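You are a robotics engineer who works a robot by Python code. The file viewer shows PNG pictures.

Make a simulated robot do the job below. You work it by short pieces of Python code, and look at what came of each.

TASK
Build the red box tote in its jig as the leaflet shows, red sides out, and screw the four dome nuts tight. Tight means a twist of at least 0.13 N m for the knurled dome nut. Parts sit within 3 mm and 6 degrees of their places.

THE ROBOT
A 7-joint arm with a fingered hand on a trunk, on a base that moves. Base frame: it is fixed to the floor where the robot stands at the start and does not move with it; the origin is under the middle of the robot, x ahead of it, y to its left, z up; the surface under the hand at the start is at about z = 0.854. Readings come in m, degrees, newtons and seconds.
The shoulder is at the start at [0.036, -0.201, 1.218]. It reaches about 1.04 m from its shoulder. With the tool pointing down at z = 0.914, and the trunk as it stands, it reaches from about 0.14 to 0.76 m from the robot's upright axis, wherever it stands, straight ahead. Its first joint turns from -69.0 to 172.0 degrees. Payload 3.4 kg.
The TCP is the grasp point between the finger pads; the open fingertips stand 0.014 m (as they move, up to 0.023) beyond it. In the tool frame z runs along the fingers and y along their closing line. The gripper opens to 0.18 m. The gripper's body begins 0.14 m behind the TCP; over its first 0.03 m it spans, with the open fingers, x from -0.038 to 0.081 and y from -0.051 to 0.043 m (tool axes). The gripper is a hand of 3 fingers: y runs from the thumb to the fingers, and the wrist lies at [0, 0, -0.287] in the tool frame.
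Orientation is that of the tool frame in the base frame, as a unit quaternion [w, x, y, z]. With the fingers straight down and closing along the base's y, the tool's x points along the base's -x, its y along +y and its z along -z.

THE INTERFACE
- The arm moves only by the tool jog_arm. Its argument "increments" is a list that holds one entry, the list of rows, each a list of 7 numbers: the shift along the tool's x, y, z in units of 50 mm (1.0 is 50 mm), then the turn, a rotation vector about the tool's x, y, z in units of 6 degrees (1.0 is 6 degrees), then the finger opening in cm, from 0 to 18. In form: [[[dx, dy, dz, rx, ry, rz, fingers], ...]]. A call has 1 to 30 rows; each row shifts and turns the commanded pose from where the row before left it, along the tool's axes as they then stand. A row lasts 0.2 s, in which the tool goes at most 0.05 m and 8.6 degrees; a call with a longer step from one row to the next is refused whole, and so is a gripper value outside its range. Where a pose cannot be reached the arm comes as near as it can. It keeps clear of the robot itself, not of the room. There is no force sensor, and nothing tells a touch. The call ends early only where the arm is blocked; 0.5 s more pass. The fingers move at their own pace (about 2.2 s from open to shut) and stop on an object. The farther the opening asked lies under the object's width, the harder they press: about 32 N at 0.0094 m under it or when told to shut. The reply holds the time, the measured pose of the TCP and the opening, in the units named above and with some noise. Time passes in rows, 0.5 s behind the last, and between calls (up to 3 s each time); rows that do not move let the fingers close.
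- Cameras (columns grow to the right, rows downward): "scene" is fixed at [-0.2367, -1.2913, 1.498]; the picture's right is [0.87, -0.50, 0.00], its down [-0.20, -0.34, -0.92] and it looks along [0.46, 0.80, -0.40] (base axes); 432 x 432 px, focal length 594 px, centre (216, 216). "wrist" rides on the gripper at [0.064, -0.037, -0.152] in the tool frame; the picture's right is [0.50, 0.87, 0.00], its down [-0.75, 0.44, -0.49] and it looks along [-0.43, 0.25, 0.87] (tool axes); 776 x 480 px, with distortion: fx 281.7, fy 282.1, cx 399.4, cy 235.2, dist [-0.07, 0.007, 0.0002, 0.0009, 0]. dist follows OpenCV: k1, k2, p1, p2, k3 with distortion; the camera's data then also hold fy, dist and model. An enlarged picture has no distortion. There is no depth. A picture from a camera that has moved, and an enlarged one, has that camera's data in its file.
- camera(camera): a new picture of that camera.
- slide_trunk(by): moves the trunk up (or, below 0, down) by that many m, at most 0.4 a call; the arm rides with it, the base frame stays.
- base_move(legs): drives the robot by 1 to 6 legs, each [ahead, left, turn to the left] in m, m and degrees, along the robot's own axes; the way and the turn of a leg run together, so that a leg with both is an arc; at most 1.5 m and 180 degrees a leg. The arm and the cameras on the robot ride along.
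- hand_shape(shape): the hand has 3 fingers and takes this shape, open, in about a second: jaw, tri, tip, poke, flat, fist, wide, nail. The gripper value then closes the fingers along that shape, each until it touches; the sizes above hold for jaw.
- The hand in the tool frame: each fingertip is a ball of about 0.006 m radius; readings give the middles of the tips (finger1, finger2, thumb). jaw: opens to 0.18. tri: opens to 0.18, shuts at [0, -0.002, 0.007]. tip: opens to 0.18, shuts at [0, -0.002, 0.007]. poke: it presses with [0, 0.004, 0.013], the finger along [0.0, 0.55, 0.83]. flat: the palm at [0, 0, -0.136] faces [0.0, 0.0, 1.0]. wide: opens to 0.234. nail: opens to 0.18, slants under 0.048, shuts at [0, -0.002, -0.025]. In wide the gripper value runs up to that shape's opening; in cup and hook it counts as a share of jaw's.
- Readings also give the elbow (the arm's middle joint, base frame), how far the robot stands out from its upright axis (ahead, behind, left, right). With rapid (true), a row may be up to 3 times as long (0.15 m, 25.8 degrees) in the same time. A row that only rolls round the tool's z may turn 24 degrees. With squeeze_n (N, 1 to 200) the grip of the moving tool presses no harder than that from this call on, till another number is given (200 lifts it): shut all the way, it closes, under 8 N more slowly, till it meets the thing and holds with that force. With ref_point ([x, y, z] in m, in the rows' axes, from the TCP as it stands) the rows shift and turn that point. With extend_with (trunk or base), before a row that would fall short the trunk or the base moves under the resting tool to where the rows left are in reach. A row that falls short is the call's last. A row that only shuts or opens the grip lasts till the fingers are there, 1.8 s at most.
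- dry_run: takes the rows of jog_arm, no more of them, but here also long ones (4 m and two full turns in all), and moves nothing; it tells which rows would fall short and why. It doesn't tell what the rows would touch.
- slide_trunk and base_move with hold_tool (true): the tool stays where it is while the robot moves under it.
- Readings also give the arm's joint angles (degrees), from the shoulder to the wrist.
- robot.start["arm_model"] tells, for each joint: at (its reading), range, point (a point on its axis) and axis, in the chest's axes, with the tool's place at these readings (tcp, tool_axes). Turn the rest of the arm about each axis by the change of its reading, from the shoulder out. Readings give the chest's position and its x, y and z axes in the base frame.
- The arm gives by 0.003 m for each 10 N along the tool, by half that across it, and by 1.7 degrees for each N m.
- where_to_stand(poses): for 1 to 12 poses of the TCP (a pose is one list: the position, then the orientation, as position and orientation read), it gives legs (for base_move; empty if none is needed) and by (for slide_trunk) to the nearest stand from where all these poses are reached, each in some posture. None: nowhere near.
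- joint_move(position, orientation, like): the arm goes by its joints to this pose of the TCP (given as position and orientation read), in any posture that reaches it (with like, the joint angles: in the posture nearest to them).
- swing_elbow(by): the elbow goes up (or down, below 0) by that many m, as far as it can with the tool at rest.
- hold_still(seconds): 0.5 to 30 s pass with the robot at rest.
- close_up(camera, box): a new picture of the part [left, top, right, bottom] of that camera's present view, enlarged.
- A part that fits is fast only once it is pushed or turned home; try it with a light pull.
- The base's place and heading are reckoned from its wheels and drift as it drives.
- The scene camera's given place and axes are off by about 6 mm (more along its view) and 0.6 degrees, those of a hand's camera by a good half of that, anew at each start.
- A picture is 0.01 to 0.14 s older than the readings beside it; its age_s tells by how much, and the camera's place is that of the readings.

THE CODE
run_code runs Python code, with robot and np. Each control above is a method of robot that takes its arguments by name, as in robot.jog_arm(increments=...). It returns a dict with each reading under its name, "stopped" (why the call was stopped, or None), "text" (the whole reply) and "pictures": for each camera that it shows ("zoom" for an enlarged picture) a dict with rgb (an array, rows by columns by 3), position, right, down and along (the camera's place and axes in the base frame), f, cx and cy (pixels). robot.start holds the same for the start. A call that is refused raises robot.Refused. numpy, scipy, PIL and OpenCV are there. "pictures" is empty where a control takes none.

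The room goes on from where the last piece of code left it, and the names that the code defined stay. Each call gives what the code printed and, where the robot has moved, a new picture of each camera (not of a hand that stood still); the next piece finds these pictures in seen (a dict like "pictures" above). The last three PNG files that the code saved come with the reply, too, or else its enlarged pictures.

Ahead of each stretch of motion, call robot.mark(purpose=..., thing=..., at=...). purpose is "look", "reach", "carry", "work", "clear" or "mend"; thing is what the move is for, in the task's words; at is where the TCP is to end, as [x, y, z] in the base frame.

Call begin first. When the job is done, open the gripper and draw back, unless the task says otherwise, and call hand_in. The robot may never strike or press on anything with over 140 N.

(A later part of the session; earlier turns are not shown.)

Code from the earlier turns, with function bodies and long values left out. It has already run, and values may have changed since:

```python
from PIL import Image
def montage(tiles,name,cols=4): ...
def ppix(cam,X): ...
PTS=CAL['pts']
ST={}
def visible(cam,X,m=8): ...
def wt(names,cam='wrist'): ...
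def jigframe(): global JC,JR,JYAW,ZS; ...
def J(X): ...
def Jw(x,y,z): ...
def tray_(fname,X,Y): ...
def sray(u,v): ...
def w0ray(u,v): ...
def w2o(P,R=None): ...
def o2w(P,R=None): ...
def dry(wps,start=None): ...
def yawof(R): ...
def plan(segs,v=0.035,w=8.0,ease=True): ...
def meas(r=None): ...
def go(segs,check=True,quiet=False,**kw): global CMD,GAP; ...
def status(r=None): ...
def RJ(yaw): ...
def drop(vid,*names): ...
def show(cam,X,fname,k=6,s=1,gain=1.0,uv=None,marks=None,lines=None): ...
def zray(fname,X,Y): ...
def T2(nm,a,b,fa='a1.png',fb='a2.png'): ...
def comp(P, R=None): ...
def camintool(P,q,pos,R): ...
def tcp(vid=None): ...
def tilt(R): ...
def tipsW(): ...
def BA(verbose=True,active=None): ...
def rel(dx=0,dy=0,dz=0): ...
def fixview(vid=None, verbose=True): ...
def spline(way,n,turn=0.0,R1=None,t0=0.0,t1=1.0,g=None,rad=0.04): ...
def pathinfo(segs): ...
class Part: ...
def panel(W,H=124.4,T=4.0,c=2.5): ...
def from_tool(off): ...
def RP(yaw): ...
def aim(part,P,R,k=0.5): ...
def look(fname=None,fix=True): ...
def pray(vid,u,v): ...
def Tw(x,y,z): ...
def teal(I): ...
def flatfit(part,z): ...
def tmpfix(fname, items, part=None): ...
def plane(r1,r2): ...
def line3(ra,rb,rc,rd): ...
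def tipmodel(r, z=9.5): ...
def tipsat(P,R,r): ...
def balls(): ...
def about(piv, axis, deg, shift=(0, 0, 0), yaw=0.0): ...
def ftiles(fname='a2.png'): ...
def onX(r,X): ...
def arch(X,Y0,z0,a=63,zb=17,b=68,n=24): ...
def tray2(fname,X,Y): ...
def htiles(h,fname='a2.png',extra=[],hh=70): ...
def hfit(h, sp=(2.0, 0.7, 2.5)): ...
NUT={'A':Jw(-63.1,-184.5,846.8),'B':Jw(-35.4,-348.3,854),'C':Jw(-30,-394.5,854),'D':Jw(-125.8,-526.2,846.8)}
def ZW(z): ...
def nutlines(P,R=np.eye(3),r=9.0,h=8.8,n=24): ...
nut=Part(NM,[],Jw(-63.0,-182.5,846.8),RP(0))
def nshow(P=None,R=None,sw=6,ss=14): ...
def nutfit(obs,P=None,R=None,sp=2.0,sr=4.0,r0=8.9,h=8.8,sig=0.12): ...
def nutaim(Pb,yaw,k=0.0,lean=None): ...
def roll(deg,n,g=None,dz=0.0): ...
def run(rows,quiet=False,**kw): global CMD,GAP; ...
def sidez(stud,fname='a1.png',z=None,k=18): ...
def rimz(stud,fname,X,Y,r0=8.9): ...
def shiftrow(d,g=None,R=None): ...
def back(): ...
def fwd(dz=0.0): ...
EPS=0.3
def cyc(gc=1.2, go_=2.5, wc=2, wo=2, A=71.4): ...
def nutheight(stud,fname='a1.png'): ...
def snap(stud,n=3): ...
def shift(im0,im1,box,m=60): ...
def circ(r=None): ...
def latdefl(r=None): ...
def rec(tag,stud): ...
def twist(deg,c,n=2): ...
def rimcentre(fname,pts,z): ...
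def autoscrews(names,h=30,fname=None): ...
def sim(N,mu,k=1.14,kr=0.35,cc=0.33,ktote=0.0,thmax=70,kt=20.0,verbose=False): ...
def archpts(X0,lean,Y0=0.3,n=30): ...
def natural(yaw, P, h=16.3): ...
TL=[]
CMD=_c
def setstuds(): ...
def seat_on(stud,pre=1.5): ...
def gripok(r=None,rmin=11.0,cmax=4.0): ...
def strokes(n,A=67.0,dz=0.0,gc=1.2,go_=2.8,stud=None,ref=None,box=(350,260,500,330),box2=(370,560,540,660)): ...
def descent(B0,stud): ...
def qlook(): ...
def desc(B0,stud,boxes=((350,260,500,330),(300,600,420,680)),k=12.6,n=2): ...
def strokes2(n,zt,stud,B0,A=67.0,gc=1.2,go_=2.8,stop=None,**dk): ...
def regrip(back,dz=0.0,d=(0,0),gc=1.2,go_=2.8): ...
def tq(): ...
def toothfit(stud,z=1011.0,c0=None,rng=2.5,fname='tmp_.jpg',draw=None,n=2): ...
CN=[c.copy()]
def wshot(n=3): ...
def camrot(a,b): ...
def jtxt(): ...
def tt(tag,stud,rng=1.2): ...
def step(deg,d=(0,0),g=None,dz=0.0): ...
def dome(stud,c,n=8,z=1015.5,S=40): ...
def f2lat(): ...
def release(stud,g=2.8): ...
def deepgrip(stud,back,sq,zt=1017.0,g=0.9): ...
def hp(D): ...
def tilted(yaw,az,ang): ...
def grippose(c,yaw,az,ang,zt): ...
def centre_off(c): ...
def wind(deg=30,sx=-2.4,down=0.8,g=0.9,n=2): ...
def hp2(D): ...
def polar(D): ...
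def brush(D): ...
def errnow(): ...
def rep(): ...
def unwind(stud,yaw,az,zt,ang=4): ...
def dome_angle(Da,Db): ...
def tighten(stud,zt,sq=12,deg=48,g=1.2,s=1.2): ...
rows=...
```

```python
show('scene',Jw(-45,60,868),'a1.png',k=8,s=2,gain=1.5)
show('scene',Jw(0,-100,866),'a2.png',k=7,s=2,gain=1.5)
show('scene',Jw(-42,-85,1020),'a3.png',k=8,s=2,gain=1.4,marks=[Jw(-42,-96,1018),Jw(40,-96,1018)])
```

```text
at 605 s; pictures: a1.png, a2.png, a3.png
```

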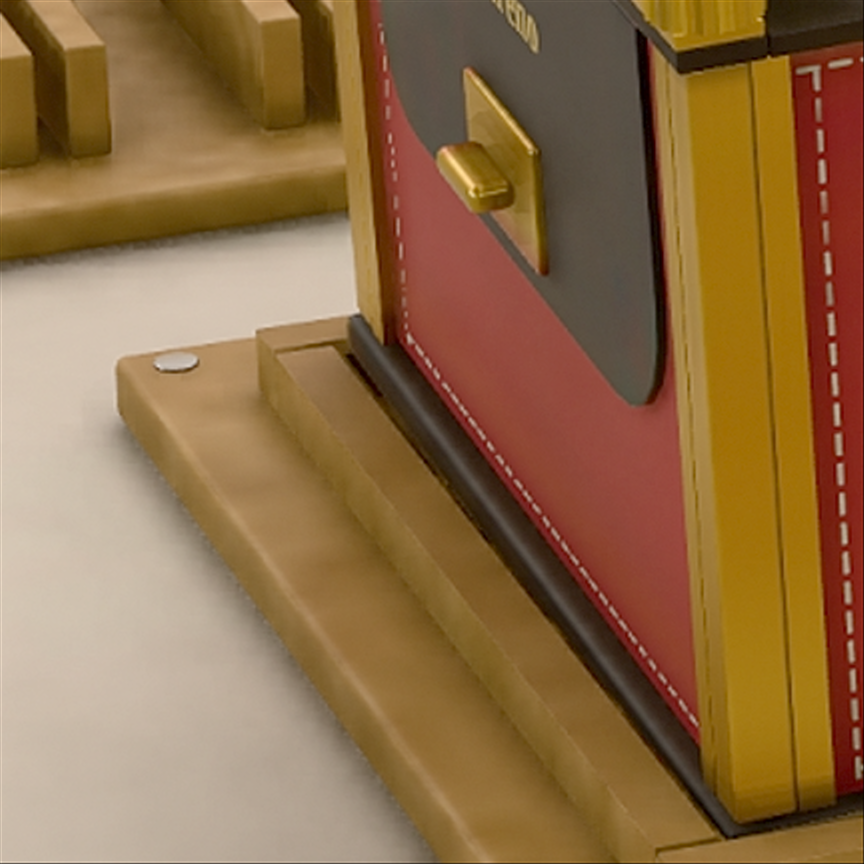

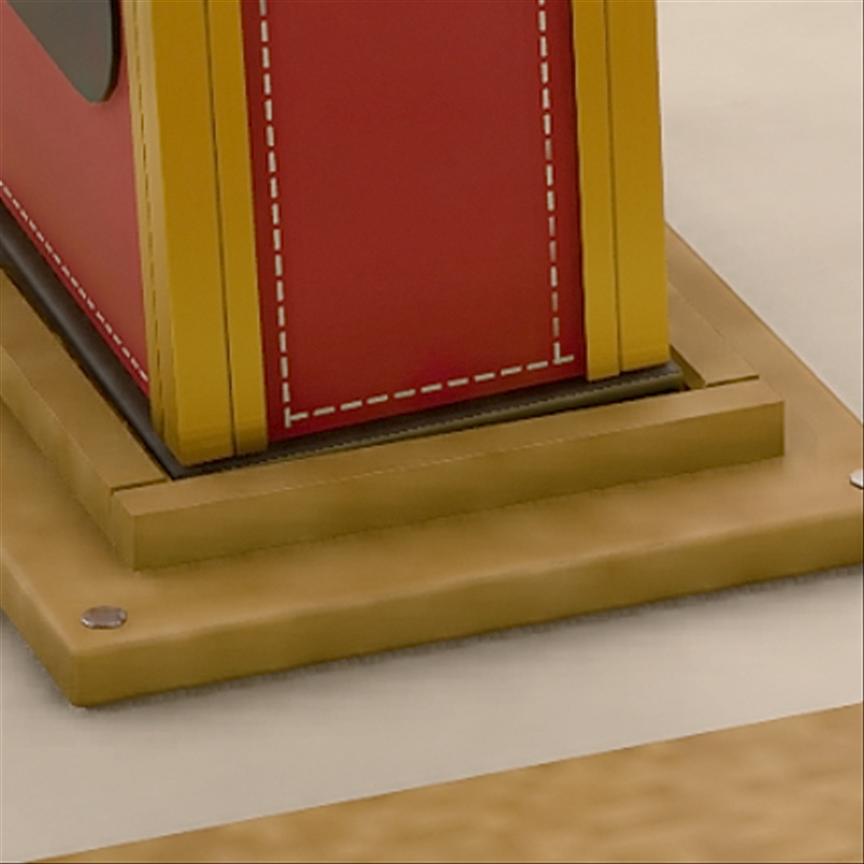

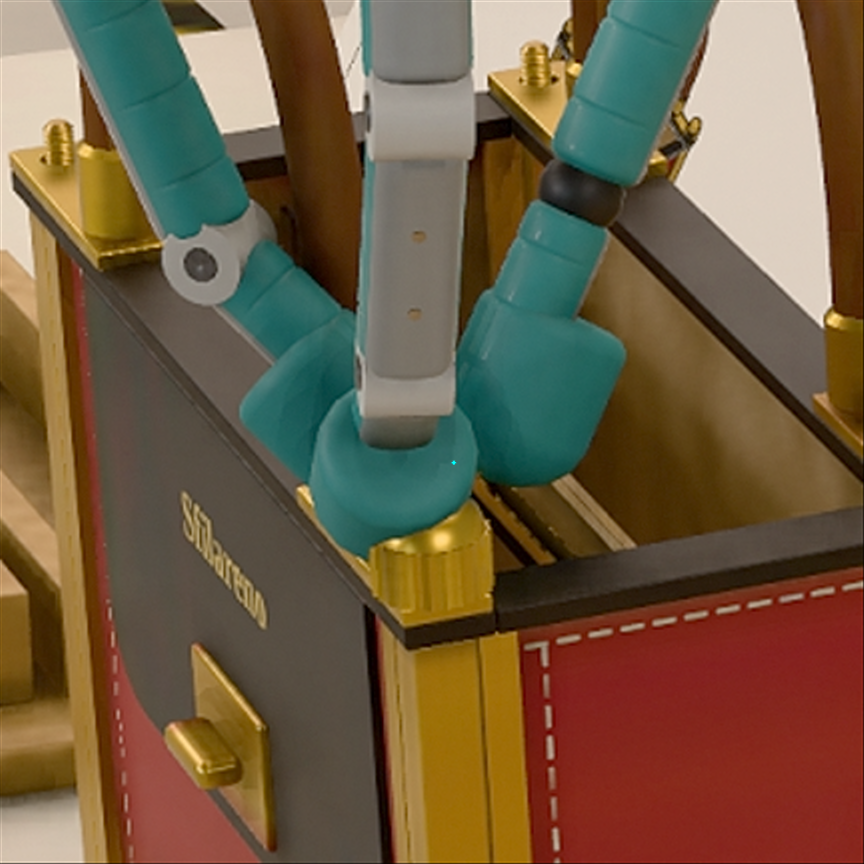

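```python
rows=[]
for i in range(3): rows+=step(0,(1.4,1.7),dz=1.2)
rows+=step(0,(0,0),dz=3)+step(0,(0,-1),dz=4)+step(0,(0,-3),dz=5)+step(0,(0,-6),dz=5)+step(0,(0,-7),dz=2)
r=run(rows,quiet=True);status();qlook()
show('scene',Jw(0,0,960),'a1.png',k=3,s=2,gain=1.3)
show('scene',Jw(-45,60,868),'a2.png',k=8,s=2,gain=1.5)
show('wrist',Jw(-30,-80,1000),'a3.png',k=2.5,s=2,gain=1.4)
```

```text
t 607.4 jig [ -42.   -94.5 1043.4] yaw 107.36 err mm [-1.9 -0.1 -0.1] err deg [ 0.13 -0.17  0.07] gap 0.011 q [86.0, 23.3, -91.0, 120.5, -96.9, 86.2, 87.2] 
   tips [[9.2, 6.5, 6.8], [-9.5, 5.1, 6.4], [-0.1, -11.8, 6.7]] base [-0.0031, -0.1416, -0.2] chest [0.0045, -0.1453, 1.3648]
at 607 s; pictures: scene, wrist, a1.png, a2.png, a3.png
```

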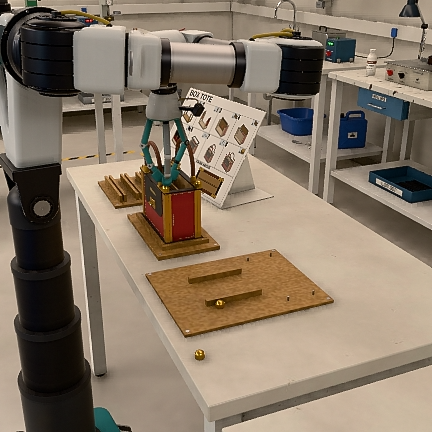

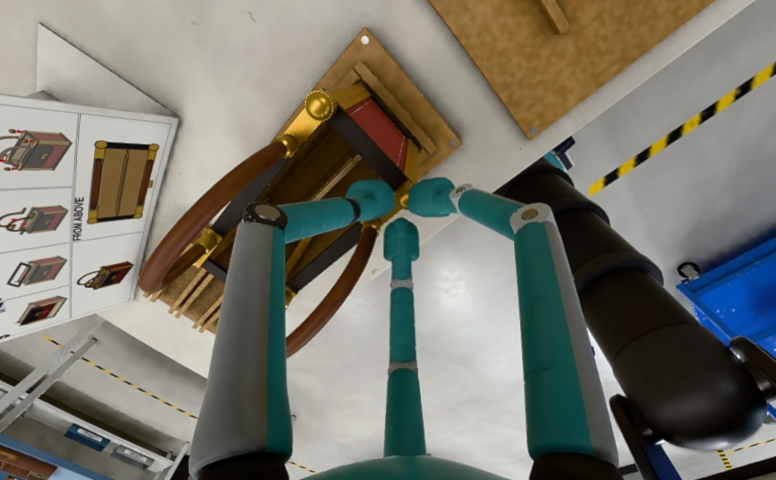

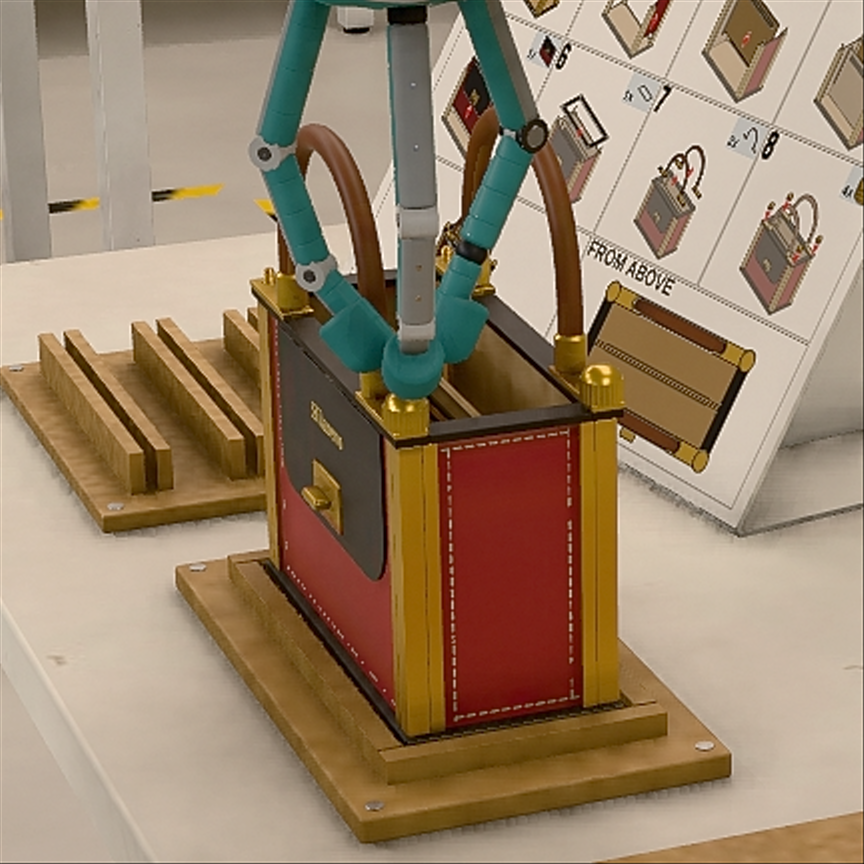

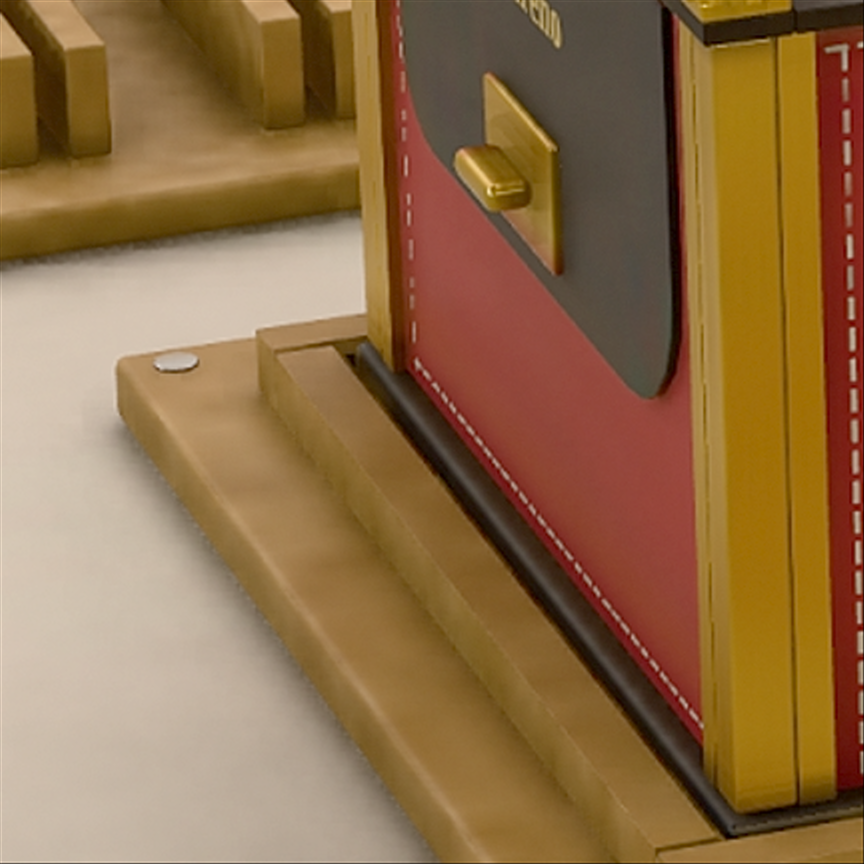

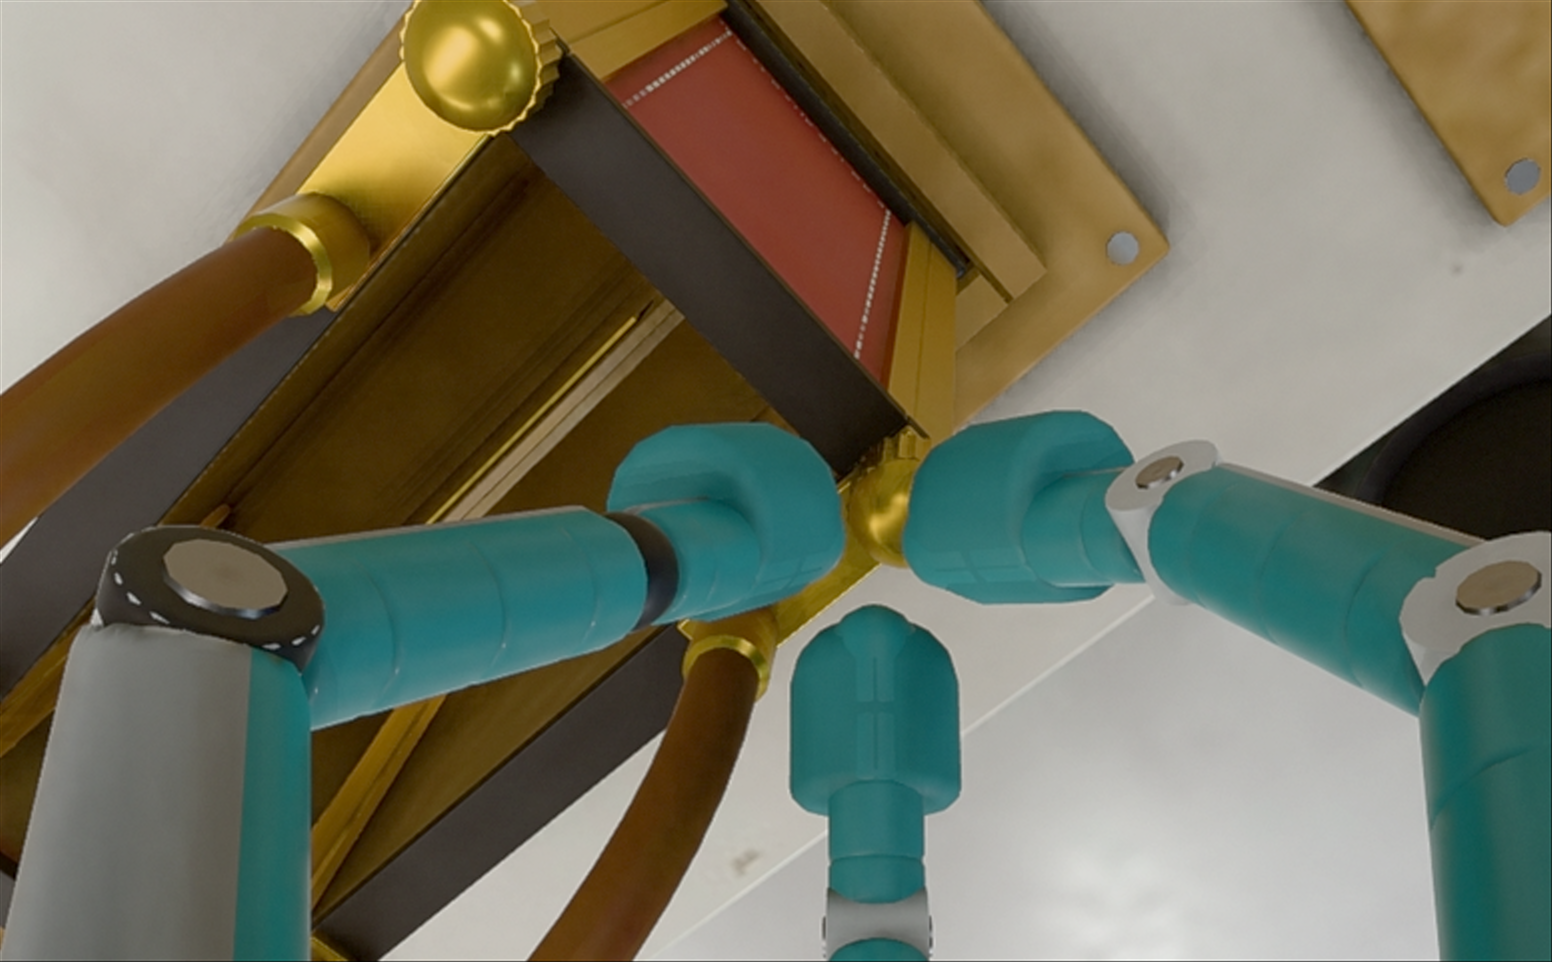

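```python
run([[0,0,0,0,0,0,2.9]],quiet=True);TL.clear();CN[0]=np.array([-42.,-96.]);tt('FR','sFR',rng=2.5)
print(toothfit('sBR',c0=(40,-96),rng=2.5,draw='BR'));montage(TL,'a2.png',3)
show('scene',Jw(0,-95,1005),'a1.png',k=6,s=2,gain=1.3)
```

```text
FR     t 608.2 tcp [ -39.2  -93.9 1043.1] yaw 107.4 err 0.17/0.08 | nut [-41.8 -95.3] in tool [2.4 4.2] phase 10.5 (71) | gap 29.9 r 21.1 fingers [[21.1, 1.5, 7.0], [21.2, -0.7, 7.7], [20.9, 0.8, 6.7]]
(array([ 40.4462, -95.854 ]), np.float64(12.872685613095214), np.float64(79.71018680552625))
at 608 s; pictures: scene, wrist, a2.png, a1.png
```

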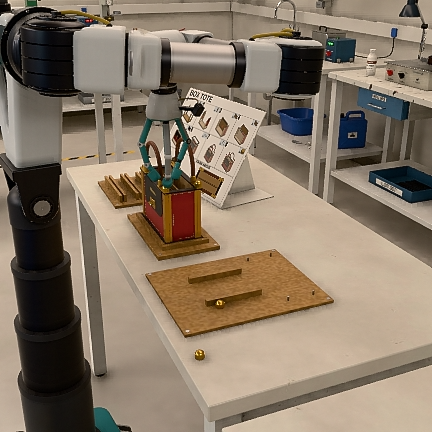

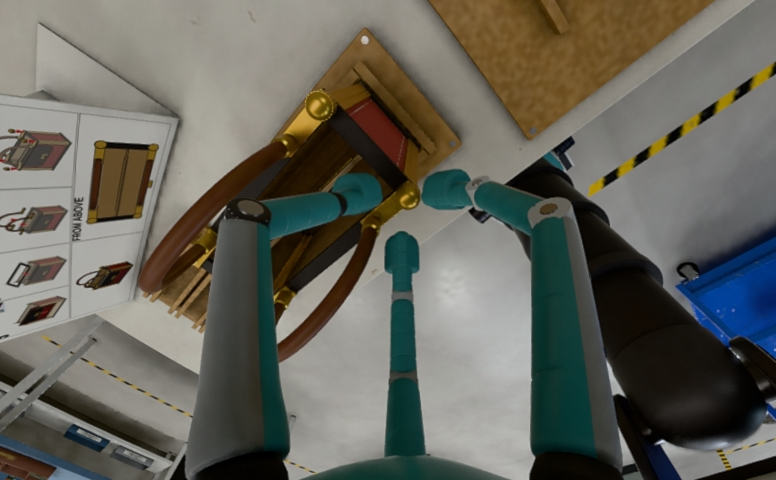

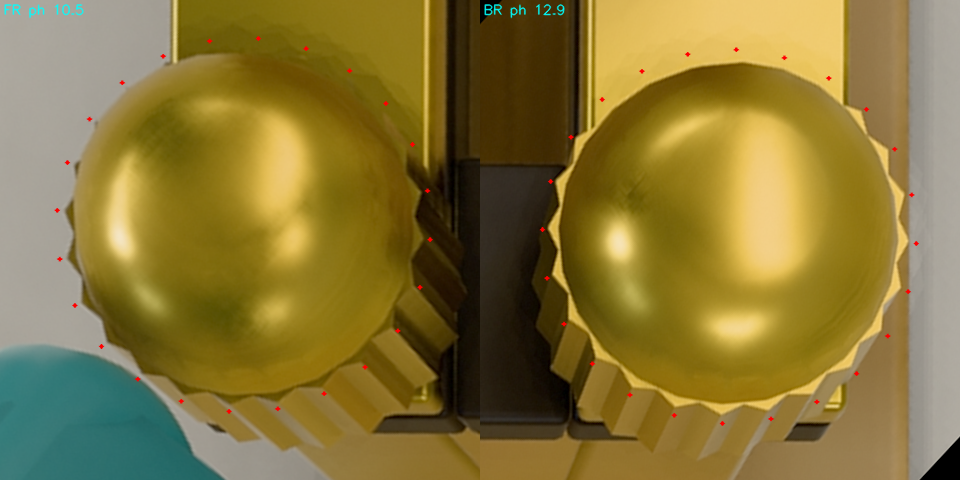

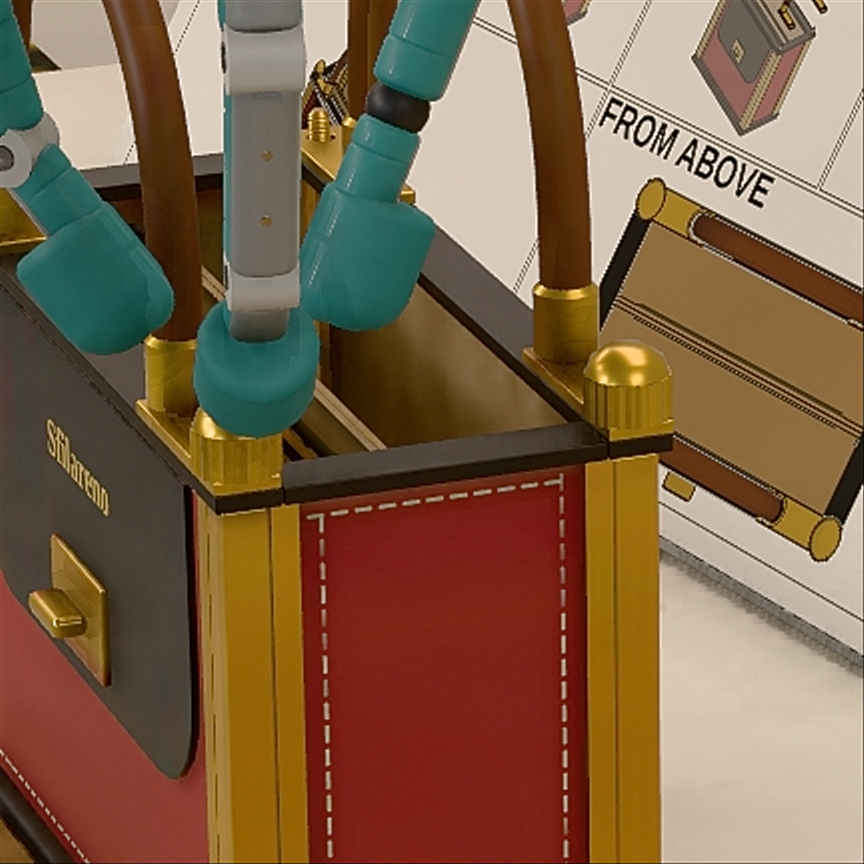

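```python
import inspect
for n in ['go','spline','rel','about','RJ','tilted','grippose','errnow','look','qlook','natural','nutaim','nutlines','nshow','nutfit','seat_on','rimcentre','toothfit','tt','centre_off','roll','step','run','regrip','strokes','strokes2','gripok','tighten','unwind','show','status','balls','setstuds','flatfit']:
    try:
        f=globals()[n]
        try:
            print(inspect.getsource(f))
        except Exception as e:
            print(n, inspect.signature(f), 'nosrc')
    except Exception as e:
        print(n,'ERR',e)
print(NUT)
```

```text
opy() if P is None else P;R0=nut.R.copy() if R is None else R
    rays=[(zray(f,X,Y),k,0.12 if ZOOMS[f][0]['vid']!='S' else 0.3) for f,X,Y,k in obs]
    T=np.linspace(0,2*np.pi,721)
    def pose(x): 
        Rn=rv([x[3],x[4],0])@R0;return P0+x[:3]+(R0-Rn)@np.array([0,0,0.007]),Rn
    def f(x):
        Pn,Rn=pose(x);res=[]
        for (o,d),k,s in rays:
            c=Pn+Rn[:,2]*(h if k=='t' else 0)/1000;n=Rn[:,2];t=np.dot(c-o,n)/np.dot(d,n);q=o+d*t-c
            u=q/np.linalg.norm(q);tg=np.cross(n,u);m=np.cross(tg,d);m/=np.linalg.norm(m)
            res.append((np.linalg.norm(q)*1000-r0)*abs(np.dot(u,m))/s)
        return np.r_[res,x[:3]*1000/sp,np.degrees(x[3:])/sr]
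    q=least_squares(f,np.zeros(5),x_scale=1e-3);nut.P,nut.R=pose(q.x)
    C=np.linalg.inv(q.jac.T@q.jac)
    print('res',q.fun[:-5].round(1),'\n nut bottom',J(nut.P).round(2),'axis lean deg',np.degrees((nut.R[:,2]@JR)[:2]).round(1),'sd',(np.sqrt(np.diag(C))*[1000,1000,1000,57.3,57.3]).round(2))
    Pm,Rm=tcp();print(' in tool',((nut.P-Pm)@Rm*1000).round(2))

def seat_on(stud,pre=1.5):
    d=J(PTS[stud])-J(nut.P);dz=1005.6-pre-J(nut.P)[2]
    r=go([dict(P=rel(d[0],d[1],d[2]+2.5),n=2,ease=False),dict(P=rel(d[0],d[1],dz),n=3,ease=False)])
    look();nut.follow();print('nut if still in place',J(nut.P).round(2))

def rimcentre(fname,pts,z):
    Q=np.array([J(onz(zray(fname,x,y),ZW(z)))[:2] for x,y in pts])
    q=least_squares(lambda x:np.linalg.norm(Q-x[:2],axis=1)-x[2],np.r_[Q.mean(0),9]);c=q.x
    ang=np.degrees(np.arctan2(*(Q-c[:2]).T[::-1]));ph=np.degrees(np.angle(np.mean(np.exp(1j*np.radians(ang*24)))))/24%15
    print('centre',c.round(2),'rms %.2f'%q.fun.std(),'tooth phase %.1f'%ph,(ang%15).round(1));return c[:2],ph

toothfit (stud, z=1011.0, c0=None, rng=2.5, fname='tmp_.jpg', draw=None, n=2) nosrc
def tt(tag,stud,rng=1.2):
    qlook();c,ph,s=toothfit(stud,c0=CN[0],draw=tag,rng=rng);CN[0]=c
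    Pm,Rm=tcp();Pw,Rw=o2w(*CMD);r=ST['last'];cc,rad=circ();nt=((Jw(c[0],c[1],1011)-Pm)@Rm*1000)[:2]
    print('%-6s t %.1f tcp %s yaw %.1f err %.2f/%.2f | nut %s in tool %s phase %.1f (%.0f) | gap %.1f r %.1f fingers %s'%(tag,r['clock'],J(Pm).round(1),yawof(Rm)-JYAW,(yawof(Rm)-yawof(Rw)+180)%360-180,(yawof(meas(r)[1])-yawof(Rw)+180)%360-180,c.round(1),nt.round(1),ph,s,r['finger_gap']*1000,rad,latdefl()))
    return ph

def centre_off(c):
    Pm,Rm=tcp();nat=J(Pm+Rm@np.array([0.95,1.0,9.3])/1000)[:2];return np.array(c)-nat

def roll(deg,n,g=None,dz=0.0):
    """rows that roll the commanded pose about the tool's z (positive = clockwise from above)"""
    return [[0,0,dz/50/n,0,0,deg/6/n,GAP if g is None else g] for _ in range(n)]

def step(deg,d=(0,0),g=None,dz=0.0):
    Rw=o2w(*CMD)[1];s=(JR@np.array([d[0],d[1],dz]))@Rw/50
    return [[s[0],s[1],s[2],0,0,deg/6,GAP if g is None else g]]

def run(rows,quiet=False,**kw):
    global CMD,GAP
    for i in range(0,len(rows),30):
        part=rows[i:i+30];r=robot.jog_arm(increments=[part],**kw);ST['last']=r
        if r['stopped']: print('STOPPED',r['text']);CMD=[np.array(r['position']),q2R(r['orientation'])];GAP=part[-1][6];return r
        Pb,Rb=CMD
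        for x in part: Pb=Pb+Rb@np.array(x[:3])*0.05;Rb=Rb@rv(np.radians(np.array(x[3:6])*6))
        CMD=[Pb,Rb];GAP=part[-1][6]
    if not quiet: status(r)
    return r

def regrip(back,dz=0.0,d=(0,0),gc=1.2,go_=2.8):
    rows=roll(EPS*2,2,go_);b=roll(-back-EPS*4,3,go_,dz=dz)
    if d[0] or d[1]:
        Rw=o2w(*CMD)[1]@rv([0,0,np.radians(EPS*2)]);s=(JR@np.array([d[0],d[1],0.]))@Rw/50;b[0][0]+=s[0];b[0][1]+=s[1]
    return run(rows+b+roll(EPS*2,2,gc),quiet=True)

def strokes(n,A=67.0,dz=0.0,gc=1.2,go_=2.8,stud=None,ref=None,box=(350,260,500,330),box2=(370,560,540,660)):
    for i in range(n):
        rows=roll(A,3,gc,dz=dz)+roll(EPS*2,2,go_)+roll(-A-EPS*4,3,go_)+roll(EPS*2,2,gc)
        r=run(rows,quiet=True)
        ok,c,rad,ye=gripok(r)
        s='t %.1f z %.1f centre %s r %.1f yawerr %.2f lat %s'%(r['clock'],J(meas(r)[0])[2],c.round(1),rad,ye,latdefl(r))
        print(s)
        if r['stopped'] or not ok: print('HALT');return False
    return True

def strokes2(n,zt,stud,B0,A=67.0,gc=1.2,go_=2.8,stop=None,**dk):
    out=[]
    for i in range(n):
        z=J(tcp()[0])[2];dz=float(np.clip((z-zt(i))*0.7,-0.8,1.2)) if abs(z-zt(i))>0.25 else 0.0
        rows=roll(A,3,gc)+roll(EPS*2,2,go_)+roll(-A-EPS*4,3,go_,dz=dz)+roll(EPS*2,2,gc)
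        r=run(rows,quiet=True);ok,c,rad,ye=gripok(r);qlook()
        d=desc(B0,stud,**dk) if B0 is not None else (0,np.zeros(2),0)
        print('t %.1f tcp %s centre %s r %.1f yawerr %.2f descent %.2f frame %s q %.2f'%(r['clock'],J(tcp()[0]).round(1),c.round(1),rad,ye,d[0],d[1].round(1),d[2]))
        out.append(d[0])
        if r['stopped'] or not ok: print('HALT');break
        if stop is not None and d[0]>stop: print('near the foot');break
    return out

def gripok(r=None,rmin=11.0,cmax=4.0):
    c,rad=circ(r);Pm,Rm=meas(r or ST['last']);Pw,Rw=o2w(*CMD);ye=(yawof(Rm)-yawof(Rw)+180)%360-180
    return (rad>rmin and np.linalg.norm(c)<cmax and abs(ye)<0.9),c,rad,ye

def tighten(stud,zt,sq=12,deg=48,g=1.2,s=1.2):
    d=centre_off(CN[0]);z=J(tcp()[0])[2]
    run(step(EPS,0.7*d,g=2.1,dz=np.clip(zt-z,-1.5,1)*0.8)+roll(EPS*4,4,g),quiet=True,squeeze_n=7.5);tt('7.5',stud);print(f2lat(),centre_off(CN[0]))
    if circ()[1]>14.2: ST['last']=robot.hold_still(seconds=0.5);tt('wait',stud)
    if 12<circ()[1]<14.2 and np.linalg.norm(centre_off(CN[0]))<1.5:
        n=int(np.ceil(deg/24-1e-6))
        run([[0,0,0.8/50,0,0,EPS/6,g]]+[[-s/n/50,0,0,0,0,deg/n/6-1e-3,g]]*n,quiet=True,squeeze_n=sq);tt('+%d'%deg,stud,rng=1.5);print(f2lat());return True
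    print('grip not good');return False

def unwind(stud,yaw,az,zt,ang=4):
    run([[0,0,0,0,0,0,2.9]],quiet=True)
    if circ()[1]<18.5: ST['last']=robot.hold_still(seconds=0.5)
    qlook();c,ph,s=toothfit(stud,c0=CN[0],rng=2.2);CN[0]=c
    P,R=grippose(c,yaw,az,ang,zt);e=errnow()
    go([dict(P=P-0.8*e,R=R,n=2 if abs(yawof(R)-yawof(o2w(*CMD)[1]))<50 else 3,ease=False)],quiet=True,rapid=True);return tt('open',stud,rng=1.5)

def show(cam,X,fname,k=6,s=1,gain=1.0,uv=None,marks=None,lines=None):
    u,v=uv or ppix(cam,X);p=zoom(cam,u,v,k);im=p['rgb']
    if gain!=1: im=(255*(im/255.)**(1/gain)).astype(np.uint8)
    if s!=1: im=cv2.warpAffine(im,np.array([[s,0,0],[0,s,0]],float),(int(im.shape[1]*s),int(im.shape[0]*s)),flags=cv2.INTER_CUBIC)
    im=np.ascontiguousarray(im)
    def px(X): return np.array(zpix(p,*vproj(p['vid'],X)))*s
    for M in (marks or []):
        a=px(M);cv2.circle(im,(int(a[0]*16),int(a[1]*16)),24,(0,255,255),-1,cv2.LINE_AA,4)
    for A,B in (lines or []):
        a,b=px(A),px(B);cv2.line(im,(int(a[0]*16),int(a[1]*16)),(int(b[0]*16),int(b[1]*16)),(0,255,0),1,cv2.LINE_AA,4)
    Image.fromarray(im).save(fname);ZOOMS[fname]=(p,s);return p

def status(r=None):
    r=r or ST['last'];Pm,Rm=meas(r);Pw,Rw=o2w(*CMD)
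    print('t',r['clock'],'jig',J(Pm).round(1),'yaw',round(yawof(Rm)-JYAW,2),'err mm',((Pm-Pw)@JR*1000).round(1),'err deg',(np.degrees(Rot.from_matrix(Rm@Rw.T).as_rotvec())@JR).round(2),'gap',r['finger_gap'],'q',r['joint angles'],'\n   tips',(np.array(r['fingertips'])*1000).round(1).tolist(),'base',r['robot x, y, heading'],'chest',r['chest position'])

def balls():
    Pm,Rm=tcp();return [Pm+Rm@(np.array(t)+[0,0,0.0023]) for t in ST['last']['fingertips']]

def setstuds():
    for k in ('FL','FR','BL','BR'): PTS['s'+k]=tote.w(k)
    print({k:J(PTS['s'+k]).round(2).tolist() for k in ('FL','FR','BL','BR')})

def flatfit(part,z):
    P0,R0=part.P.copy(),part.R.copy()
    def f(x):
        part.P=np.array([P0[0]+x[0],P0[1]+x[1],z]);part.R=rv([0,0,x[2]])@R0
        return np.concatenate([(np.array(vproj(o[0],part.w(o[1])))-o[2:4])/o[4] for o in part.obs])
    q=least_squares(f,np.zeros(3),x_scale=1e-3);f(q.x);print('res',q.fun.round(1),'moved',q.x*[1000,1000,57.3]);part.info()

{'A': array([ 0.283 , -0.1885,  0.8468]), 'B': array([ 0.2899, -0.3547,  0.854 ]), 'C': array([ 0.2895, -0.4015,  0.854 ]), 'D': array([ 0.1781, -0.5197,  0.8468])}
at 608 s; pictures: none, as the robot has not moved
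```

```python
look()
a=robot.camera(camera='scene')['pictures']['scene']['rgb'];Image.fromarray(a).resize((864,864),Image.BICUBIC).save('s.png')
b=robot.camera(camera='wrist')['pictures']['wrist']['rgb'];Image.fromarray(b).save('w.png')
status();print({k:J(v).round(1) for k,v in NUT.items()});print(EPS)
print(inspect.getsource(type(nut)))
```

```text
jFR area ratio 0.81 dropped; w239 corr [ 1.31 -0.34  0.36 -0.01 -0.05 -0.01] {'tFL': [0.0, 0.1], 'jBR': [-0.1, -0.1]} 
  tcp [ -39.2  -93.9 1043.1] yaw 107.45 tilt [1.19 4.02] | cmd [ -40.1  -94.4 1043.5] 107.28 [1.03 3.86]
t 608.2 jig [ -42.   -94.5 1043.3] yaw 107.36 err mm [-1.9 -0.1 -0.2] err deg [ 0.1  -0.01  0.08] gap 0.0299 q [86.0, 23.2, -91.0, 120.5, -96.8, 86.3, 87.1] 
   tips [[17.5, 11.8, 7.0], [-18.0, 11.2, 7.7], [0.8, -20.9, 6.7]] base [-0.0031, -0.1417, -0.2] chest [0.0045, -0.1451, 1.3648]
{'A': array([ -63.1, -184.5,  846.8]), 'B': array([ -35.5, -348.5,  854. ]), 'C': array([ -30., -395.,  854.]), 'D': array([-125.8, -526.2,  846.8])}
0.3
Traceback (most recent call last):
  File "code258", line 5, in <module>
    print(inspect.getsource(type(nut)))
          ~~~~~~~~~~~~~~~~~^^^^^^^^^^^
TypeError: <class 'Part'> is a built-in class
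at 608 s; pictures: s.png, w.png
```

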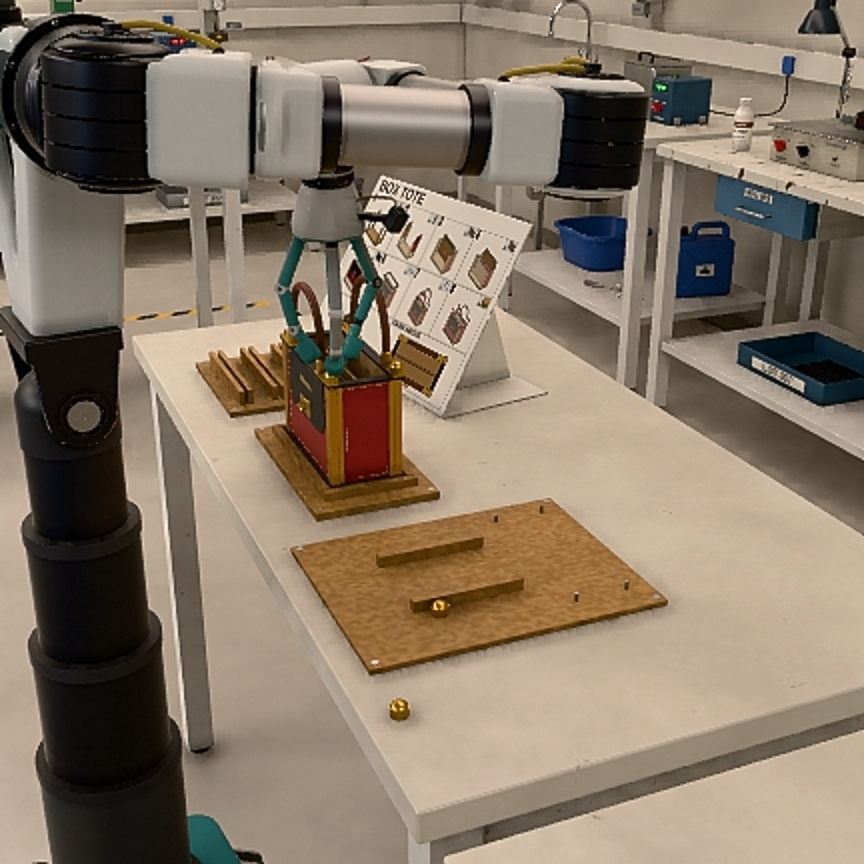

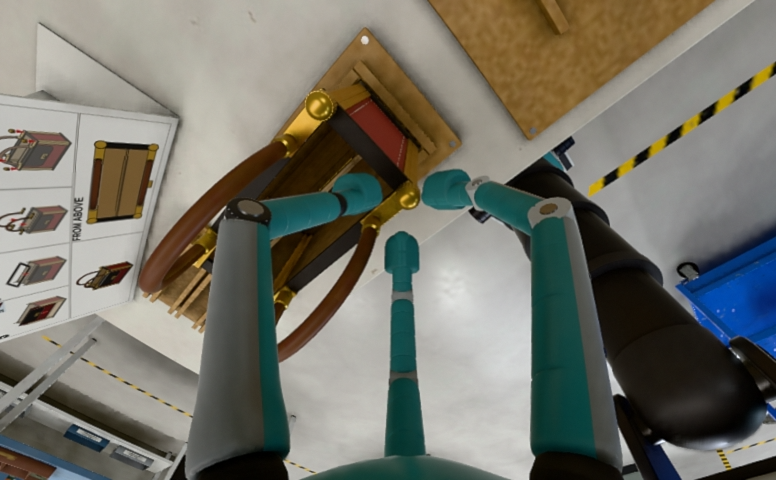

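```python
import linecache
keys=sorted([k for k in linecache.cache if k.startswith('code')],key=lambda s:int(s[4:]))
qlook();B=balls();print([J(b).round(1) for b in B])
Pm,Rm=tcp()
def ring(c,r,n=24,R=np.eye(3)):
    p=[c+R@np.array([r*np.cos(t),r*np.sin(t),0])/1000 for t in np.linspace(0,2*np.pi,n+1)];return list(zip(p[:-1],p[1:]))
show('scene',Pm-[0,0,0.002],'a1.png',k=9,s=2.2,gain=1.5,marks=B)
L=[]
for b in B: L+=ring(b,6,R=Rm)
show('wrist',np.mean(B,0),'a2.png',k=3.3,s=1.6,gain=1.3,marks=B,lines=L)
RL=[Jw(-54.4,-384.5,867.5),Jw(-54.4,-375.5,867.5),Jw(60,-375.5,867.5),Jw(60,-384.5,867.5)]
show('scene',Jw(-45,-395,860),'a3.png',k=7,s=2.2,gain=1.2,lines=nutlines(NUT['C'])[:24]+list(zip(RL,RL[1:]+RL[:1]))+[(Jw(-54.4,-384.5,854),Jw(60,-384.5,854))])
```

```text
[array([ -45. , -113.5, 1032.2]), array([ -55. ,  -79.4, 1033.7]), array([ -18.8,  -87.9, 1034.9])]
at 608 s; pictures: a1.png, a2.png, a3.png
```

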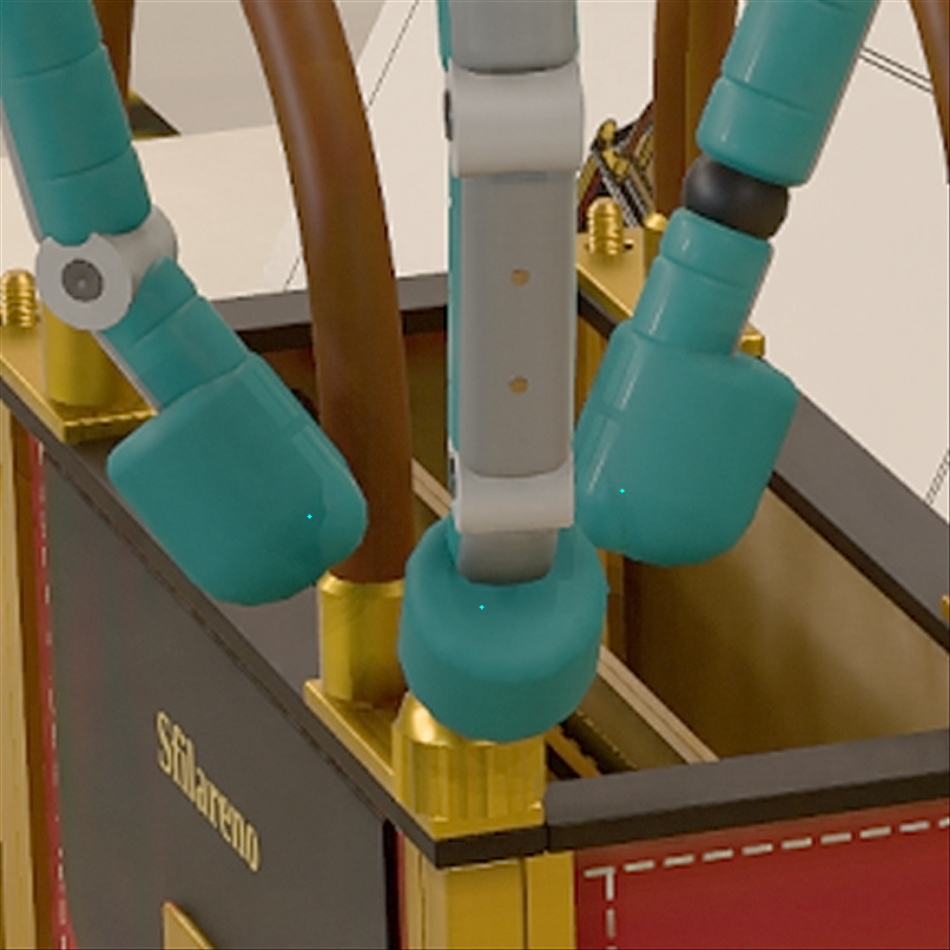

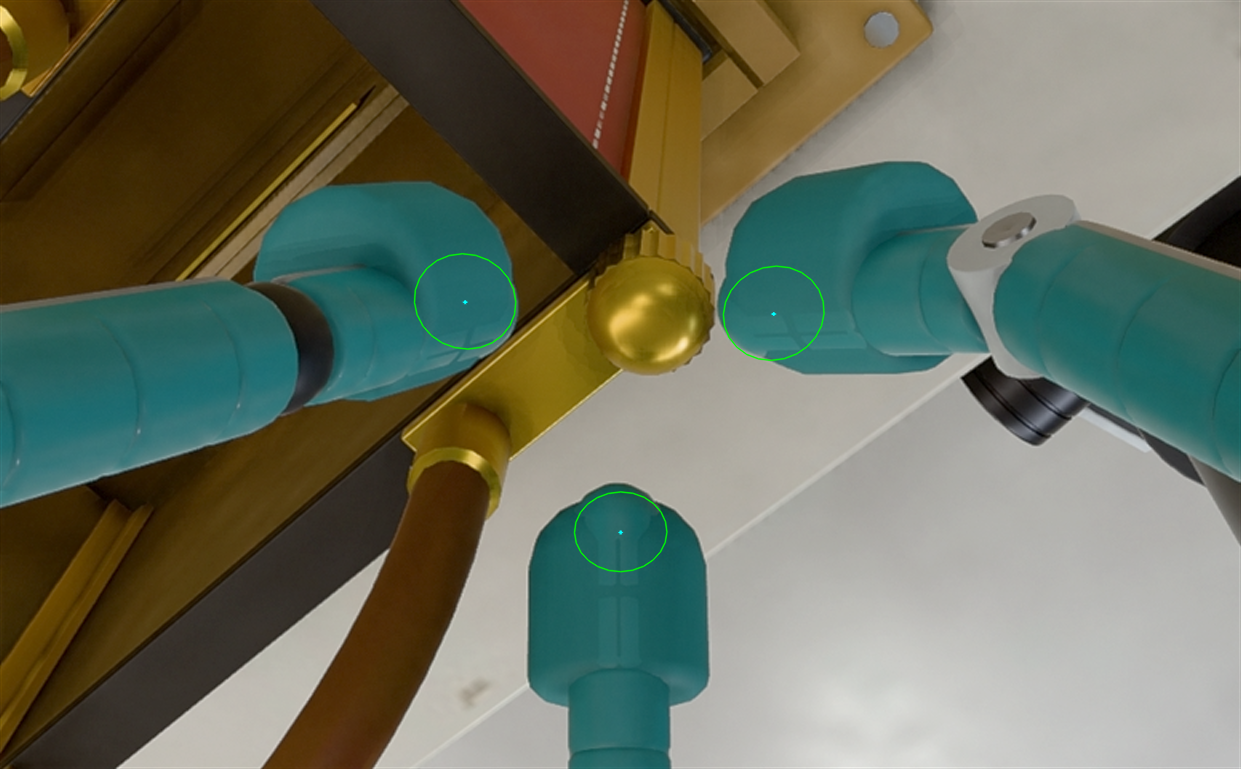

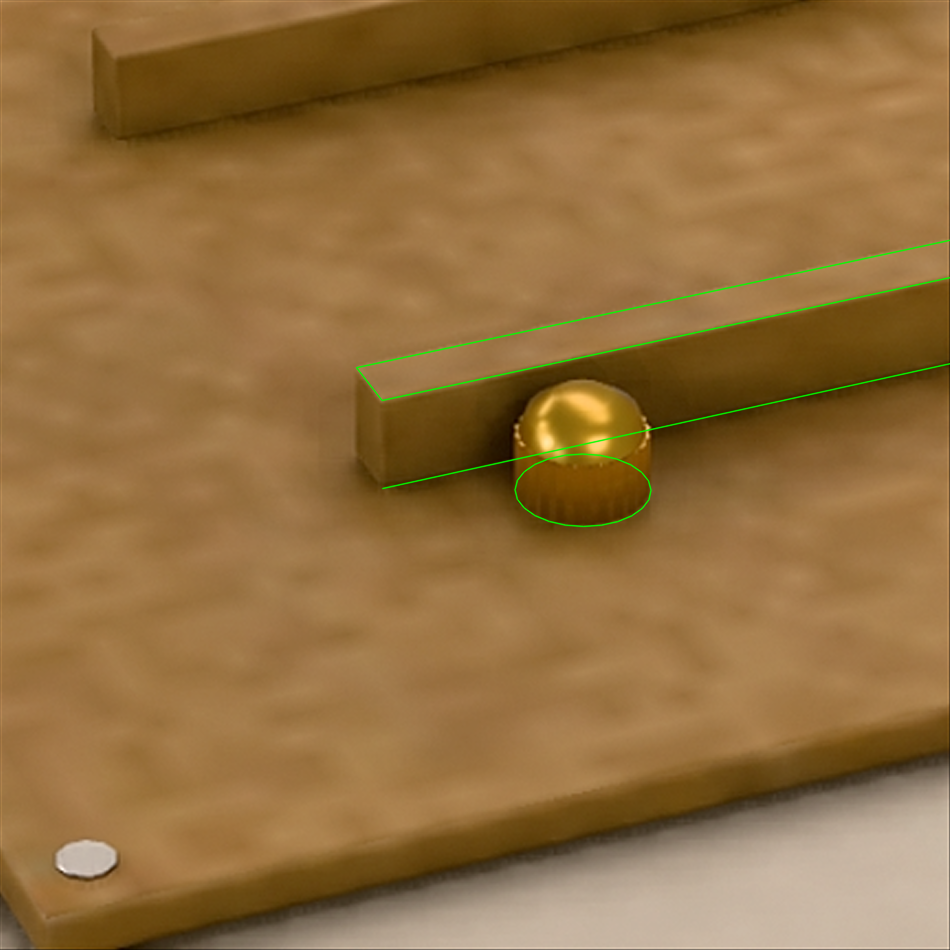

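```python
print([ (j['range']) for j in robot.start['arm_model']['joints']] if 'joints' in robot.start['arm_model'] else robot.start['arm_model'].keys())
YC=70.0;rC=25.3
hc=np.array([-11.0,-396.5])-rC*np.array([np.cos(np.radians(YC-90)),np.sin(np.radians(YC-90))]);print(hc)
G=natural(YC,Jw(hc[0],hc[1],854),h=18.0);g=J(G);print(g.round(1))
robot.mark(purpose='reach',thing='dome nut',at=w2o(G).tolist())
H=Jw(g[0]-1.0,g[1]-1.0,903)
segs=spline([rel(0,-150,2),Jw(g[0]-1,g[1]-1,985),H],15,R1=RJ(YC),t0=0.15,t1=0.8,g=lambda i:2.9 if i<3 else 3.8,rad=0.08)
for s in segs: print(J(s['P']).round(0),end=' ')
r=go(segs,squeeze_n=7.5)
look()
RL=[Jw(-54.4,-384.5,867.5),Jw(-54.4,-375.5,867.5),Jw(20,-375.5,867.5),Jw(20,-384.5,867.5)]
B=balls();print([J(b).round(1) for b in B])
show('wrist',Jw(-38,-390,863),'a2.png',k=4,s=1.6,gain=1.3,lines=nutlines(NUT['C'])[24:]+list(zip(RL,RL[1:]+RL[:1])))
show('scene',Jw(-38,-390,880),'a1.png',k=7,s=2,gain=1.3,marks=B)
```

```text
dict_keys(['at', 'range', 'point', 'axis', 'slides', 'tcp', 'tool_axes'])
[ -34.7742 -387.8469]
[ -33.5 -387.3  872. ]
[ -40. -101. 1044.] [ -40. -116. 1044.] [ -40. -140. 1044.] [ -40. -171. 1044.] [ -40. -202. 1043.] [ -40. -233. 1039.] [ -39. -263. 1033.] [ -38. -293. 1024.] [ -37. -322. 1013.] [ -36. -349.  997.] [ -35. -371.  976.] [ -35. -384.  948.] [ -35. -388.  924.] [ -35. -388.  909.] [ -35. -388.  903.] t 611.7 jig [ -33.3 -386.1  901.5] yaw 70.22 err mm [ 1.3  2.2 -1.5] err deg [ 0.56 -0.14  0.22] gap 0.0387 q [73.1, 72.1, -102.6, 129.3, -113.3, 71.5, 88.6] 
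   tips [[22.0, 13.4, 7.7], [-22.0, 13.2, 7.0], [-0.4, -24.7, 5.9]] base [-0.0032, -0.1417, -0.2] chest [0.0039, -0.15, 1.3643]
w241 corr [ 2.02 -0.08 -0.1  -0.03  0.04  0.01] {'tFL': [0.3, 0.3], 'tFR': [-0.1, -0.1], 'tBL': [-0.1, -0.8], 'tBR': [-0.2, 0.3]} 
  tcp [ -32.2 -386.9  901.1] yaw 70.19 tilt [0.07 0.32] | cmd [ -34.5 -388.3  903. ] 70.0 [0. 0.]
[array([ -52.3, -403. ,  891. ]), array([ -37.2, -361.7,  891.9]), array([  -8.9, -394.9,  892.9])]
at 612 s; pictures: scene, wrist, a2.png, a1.png
```

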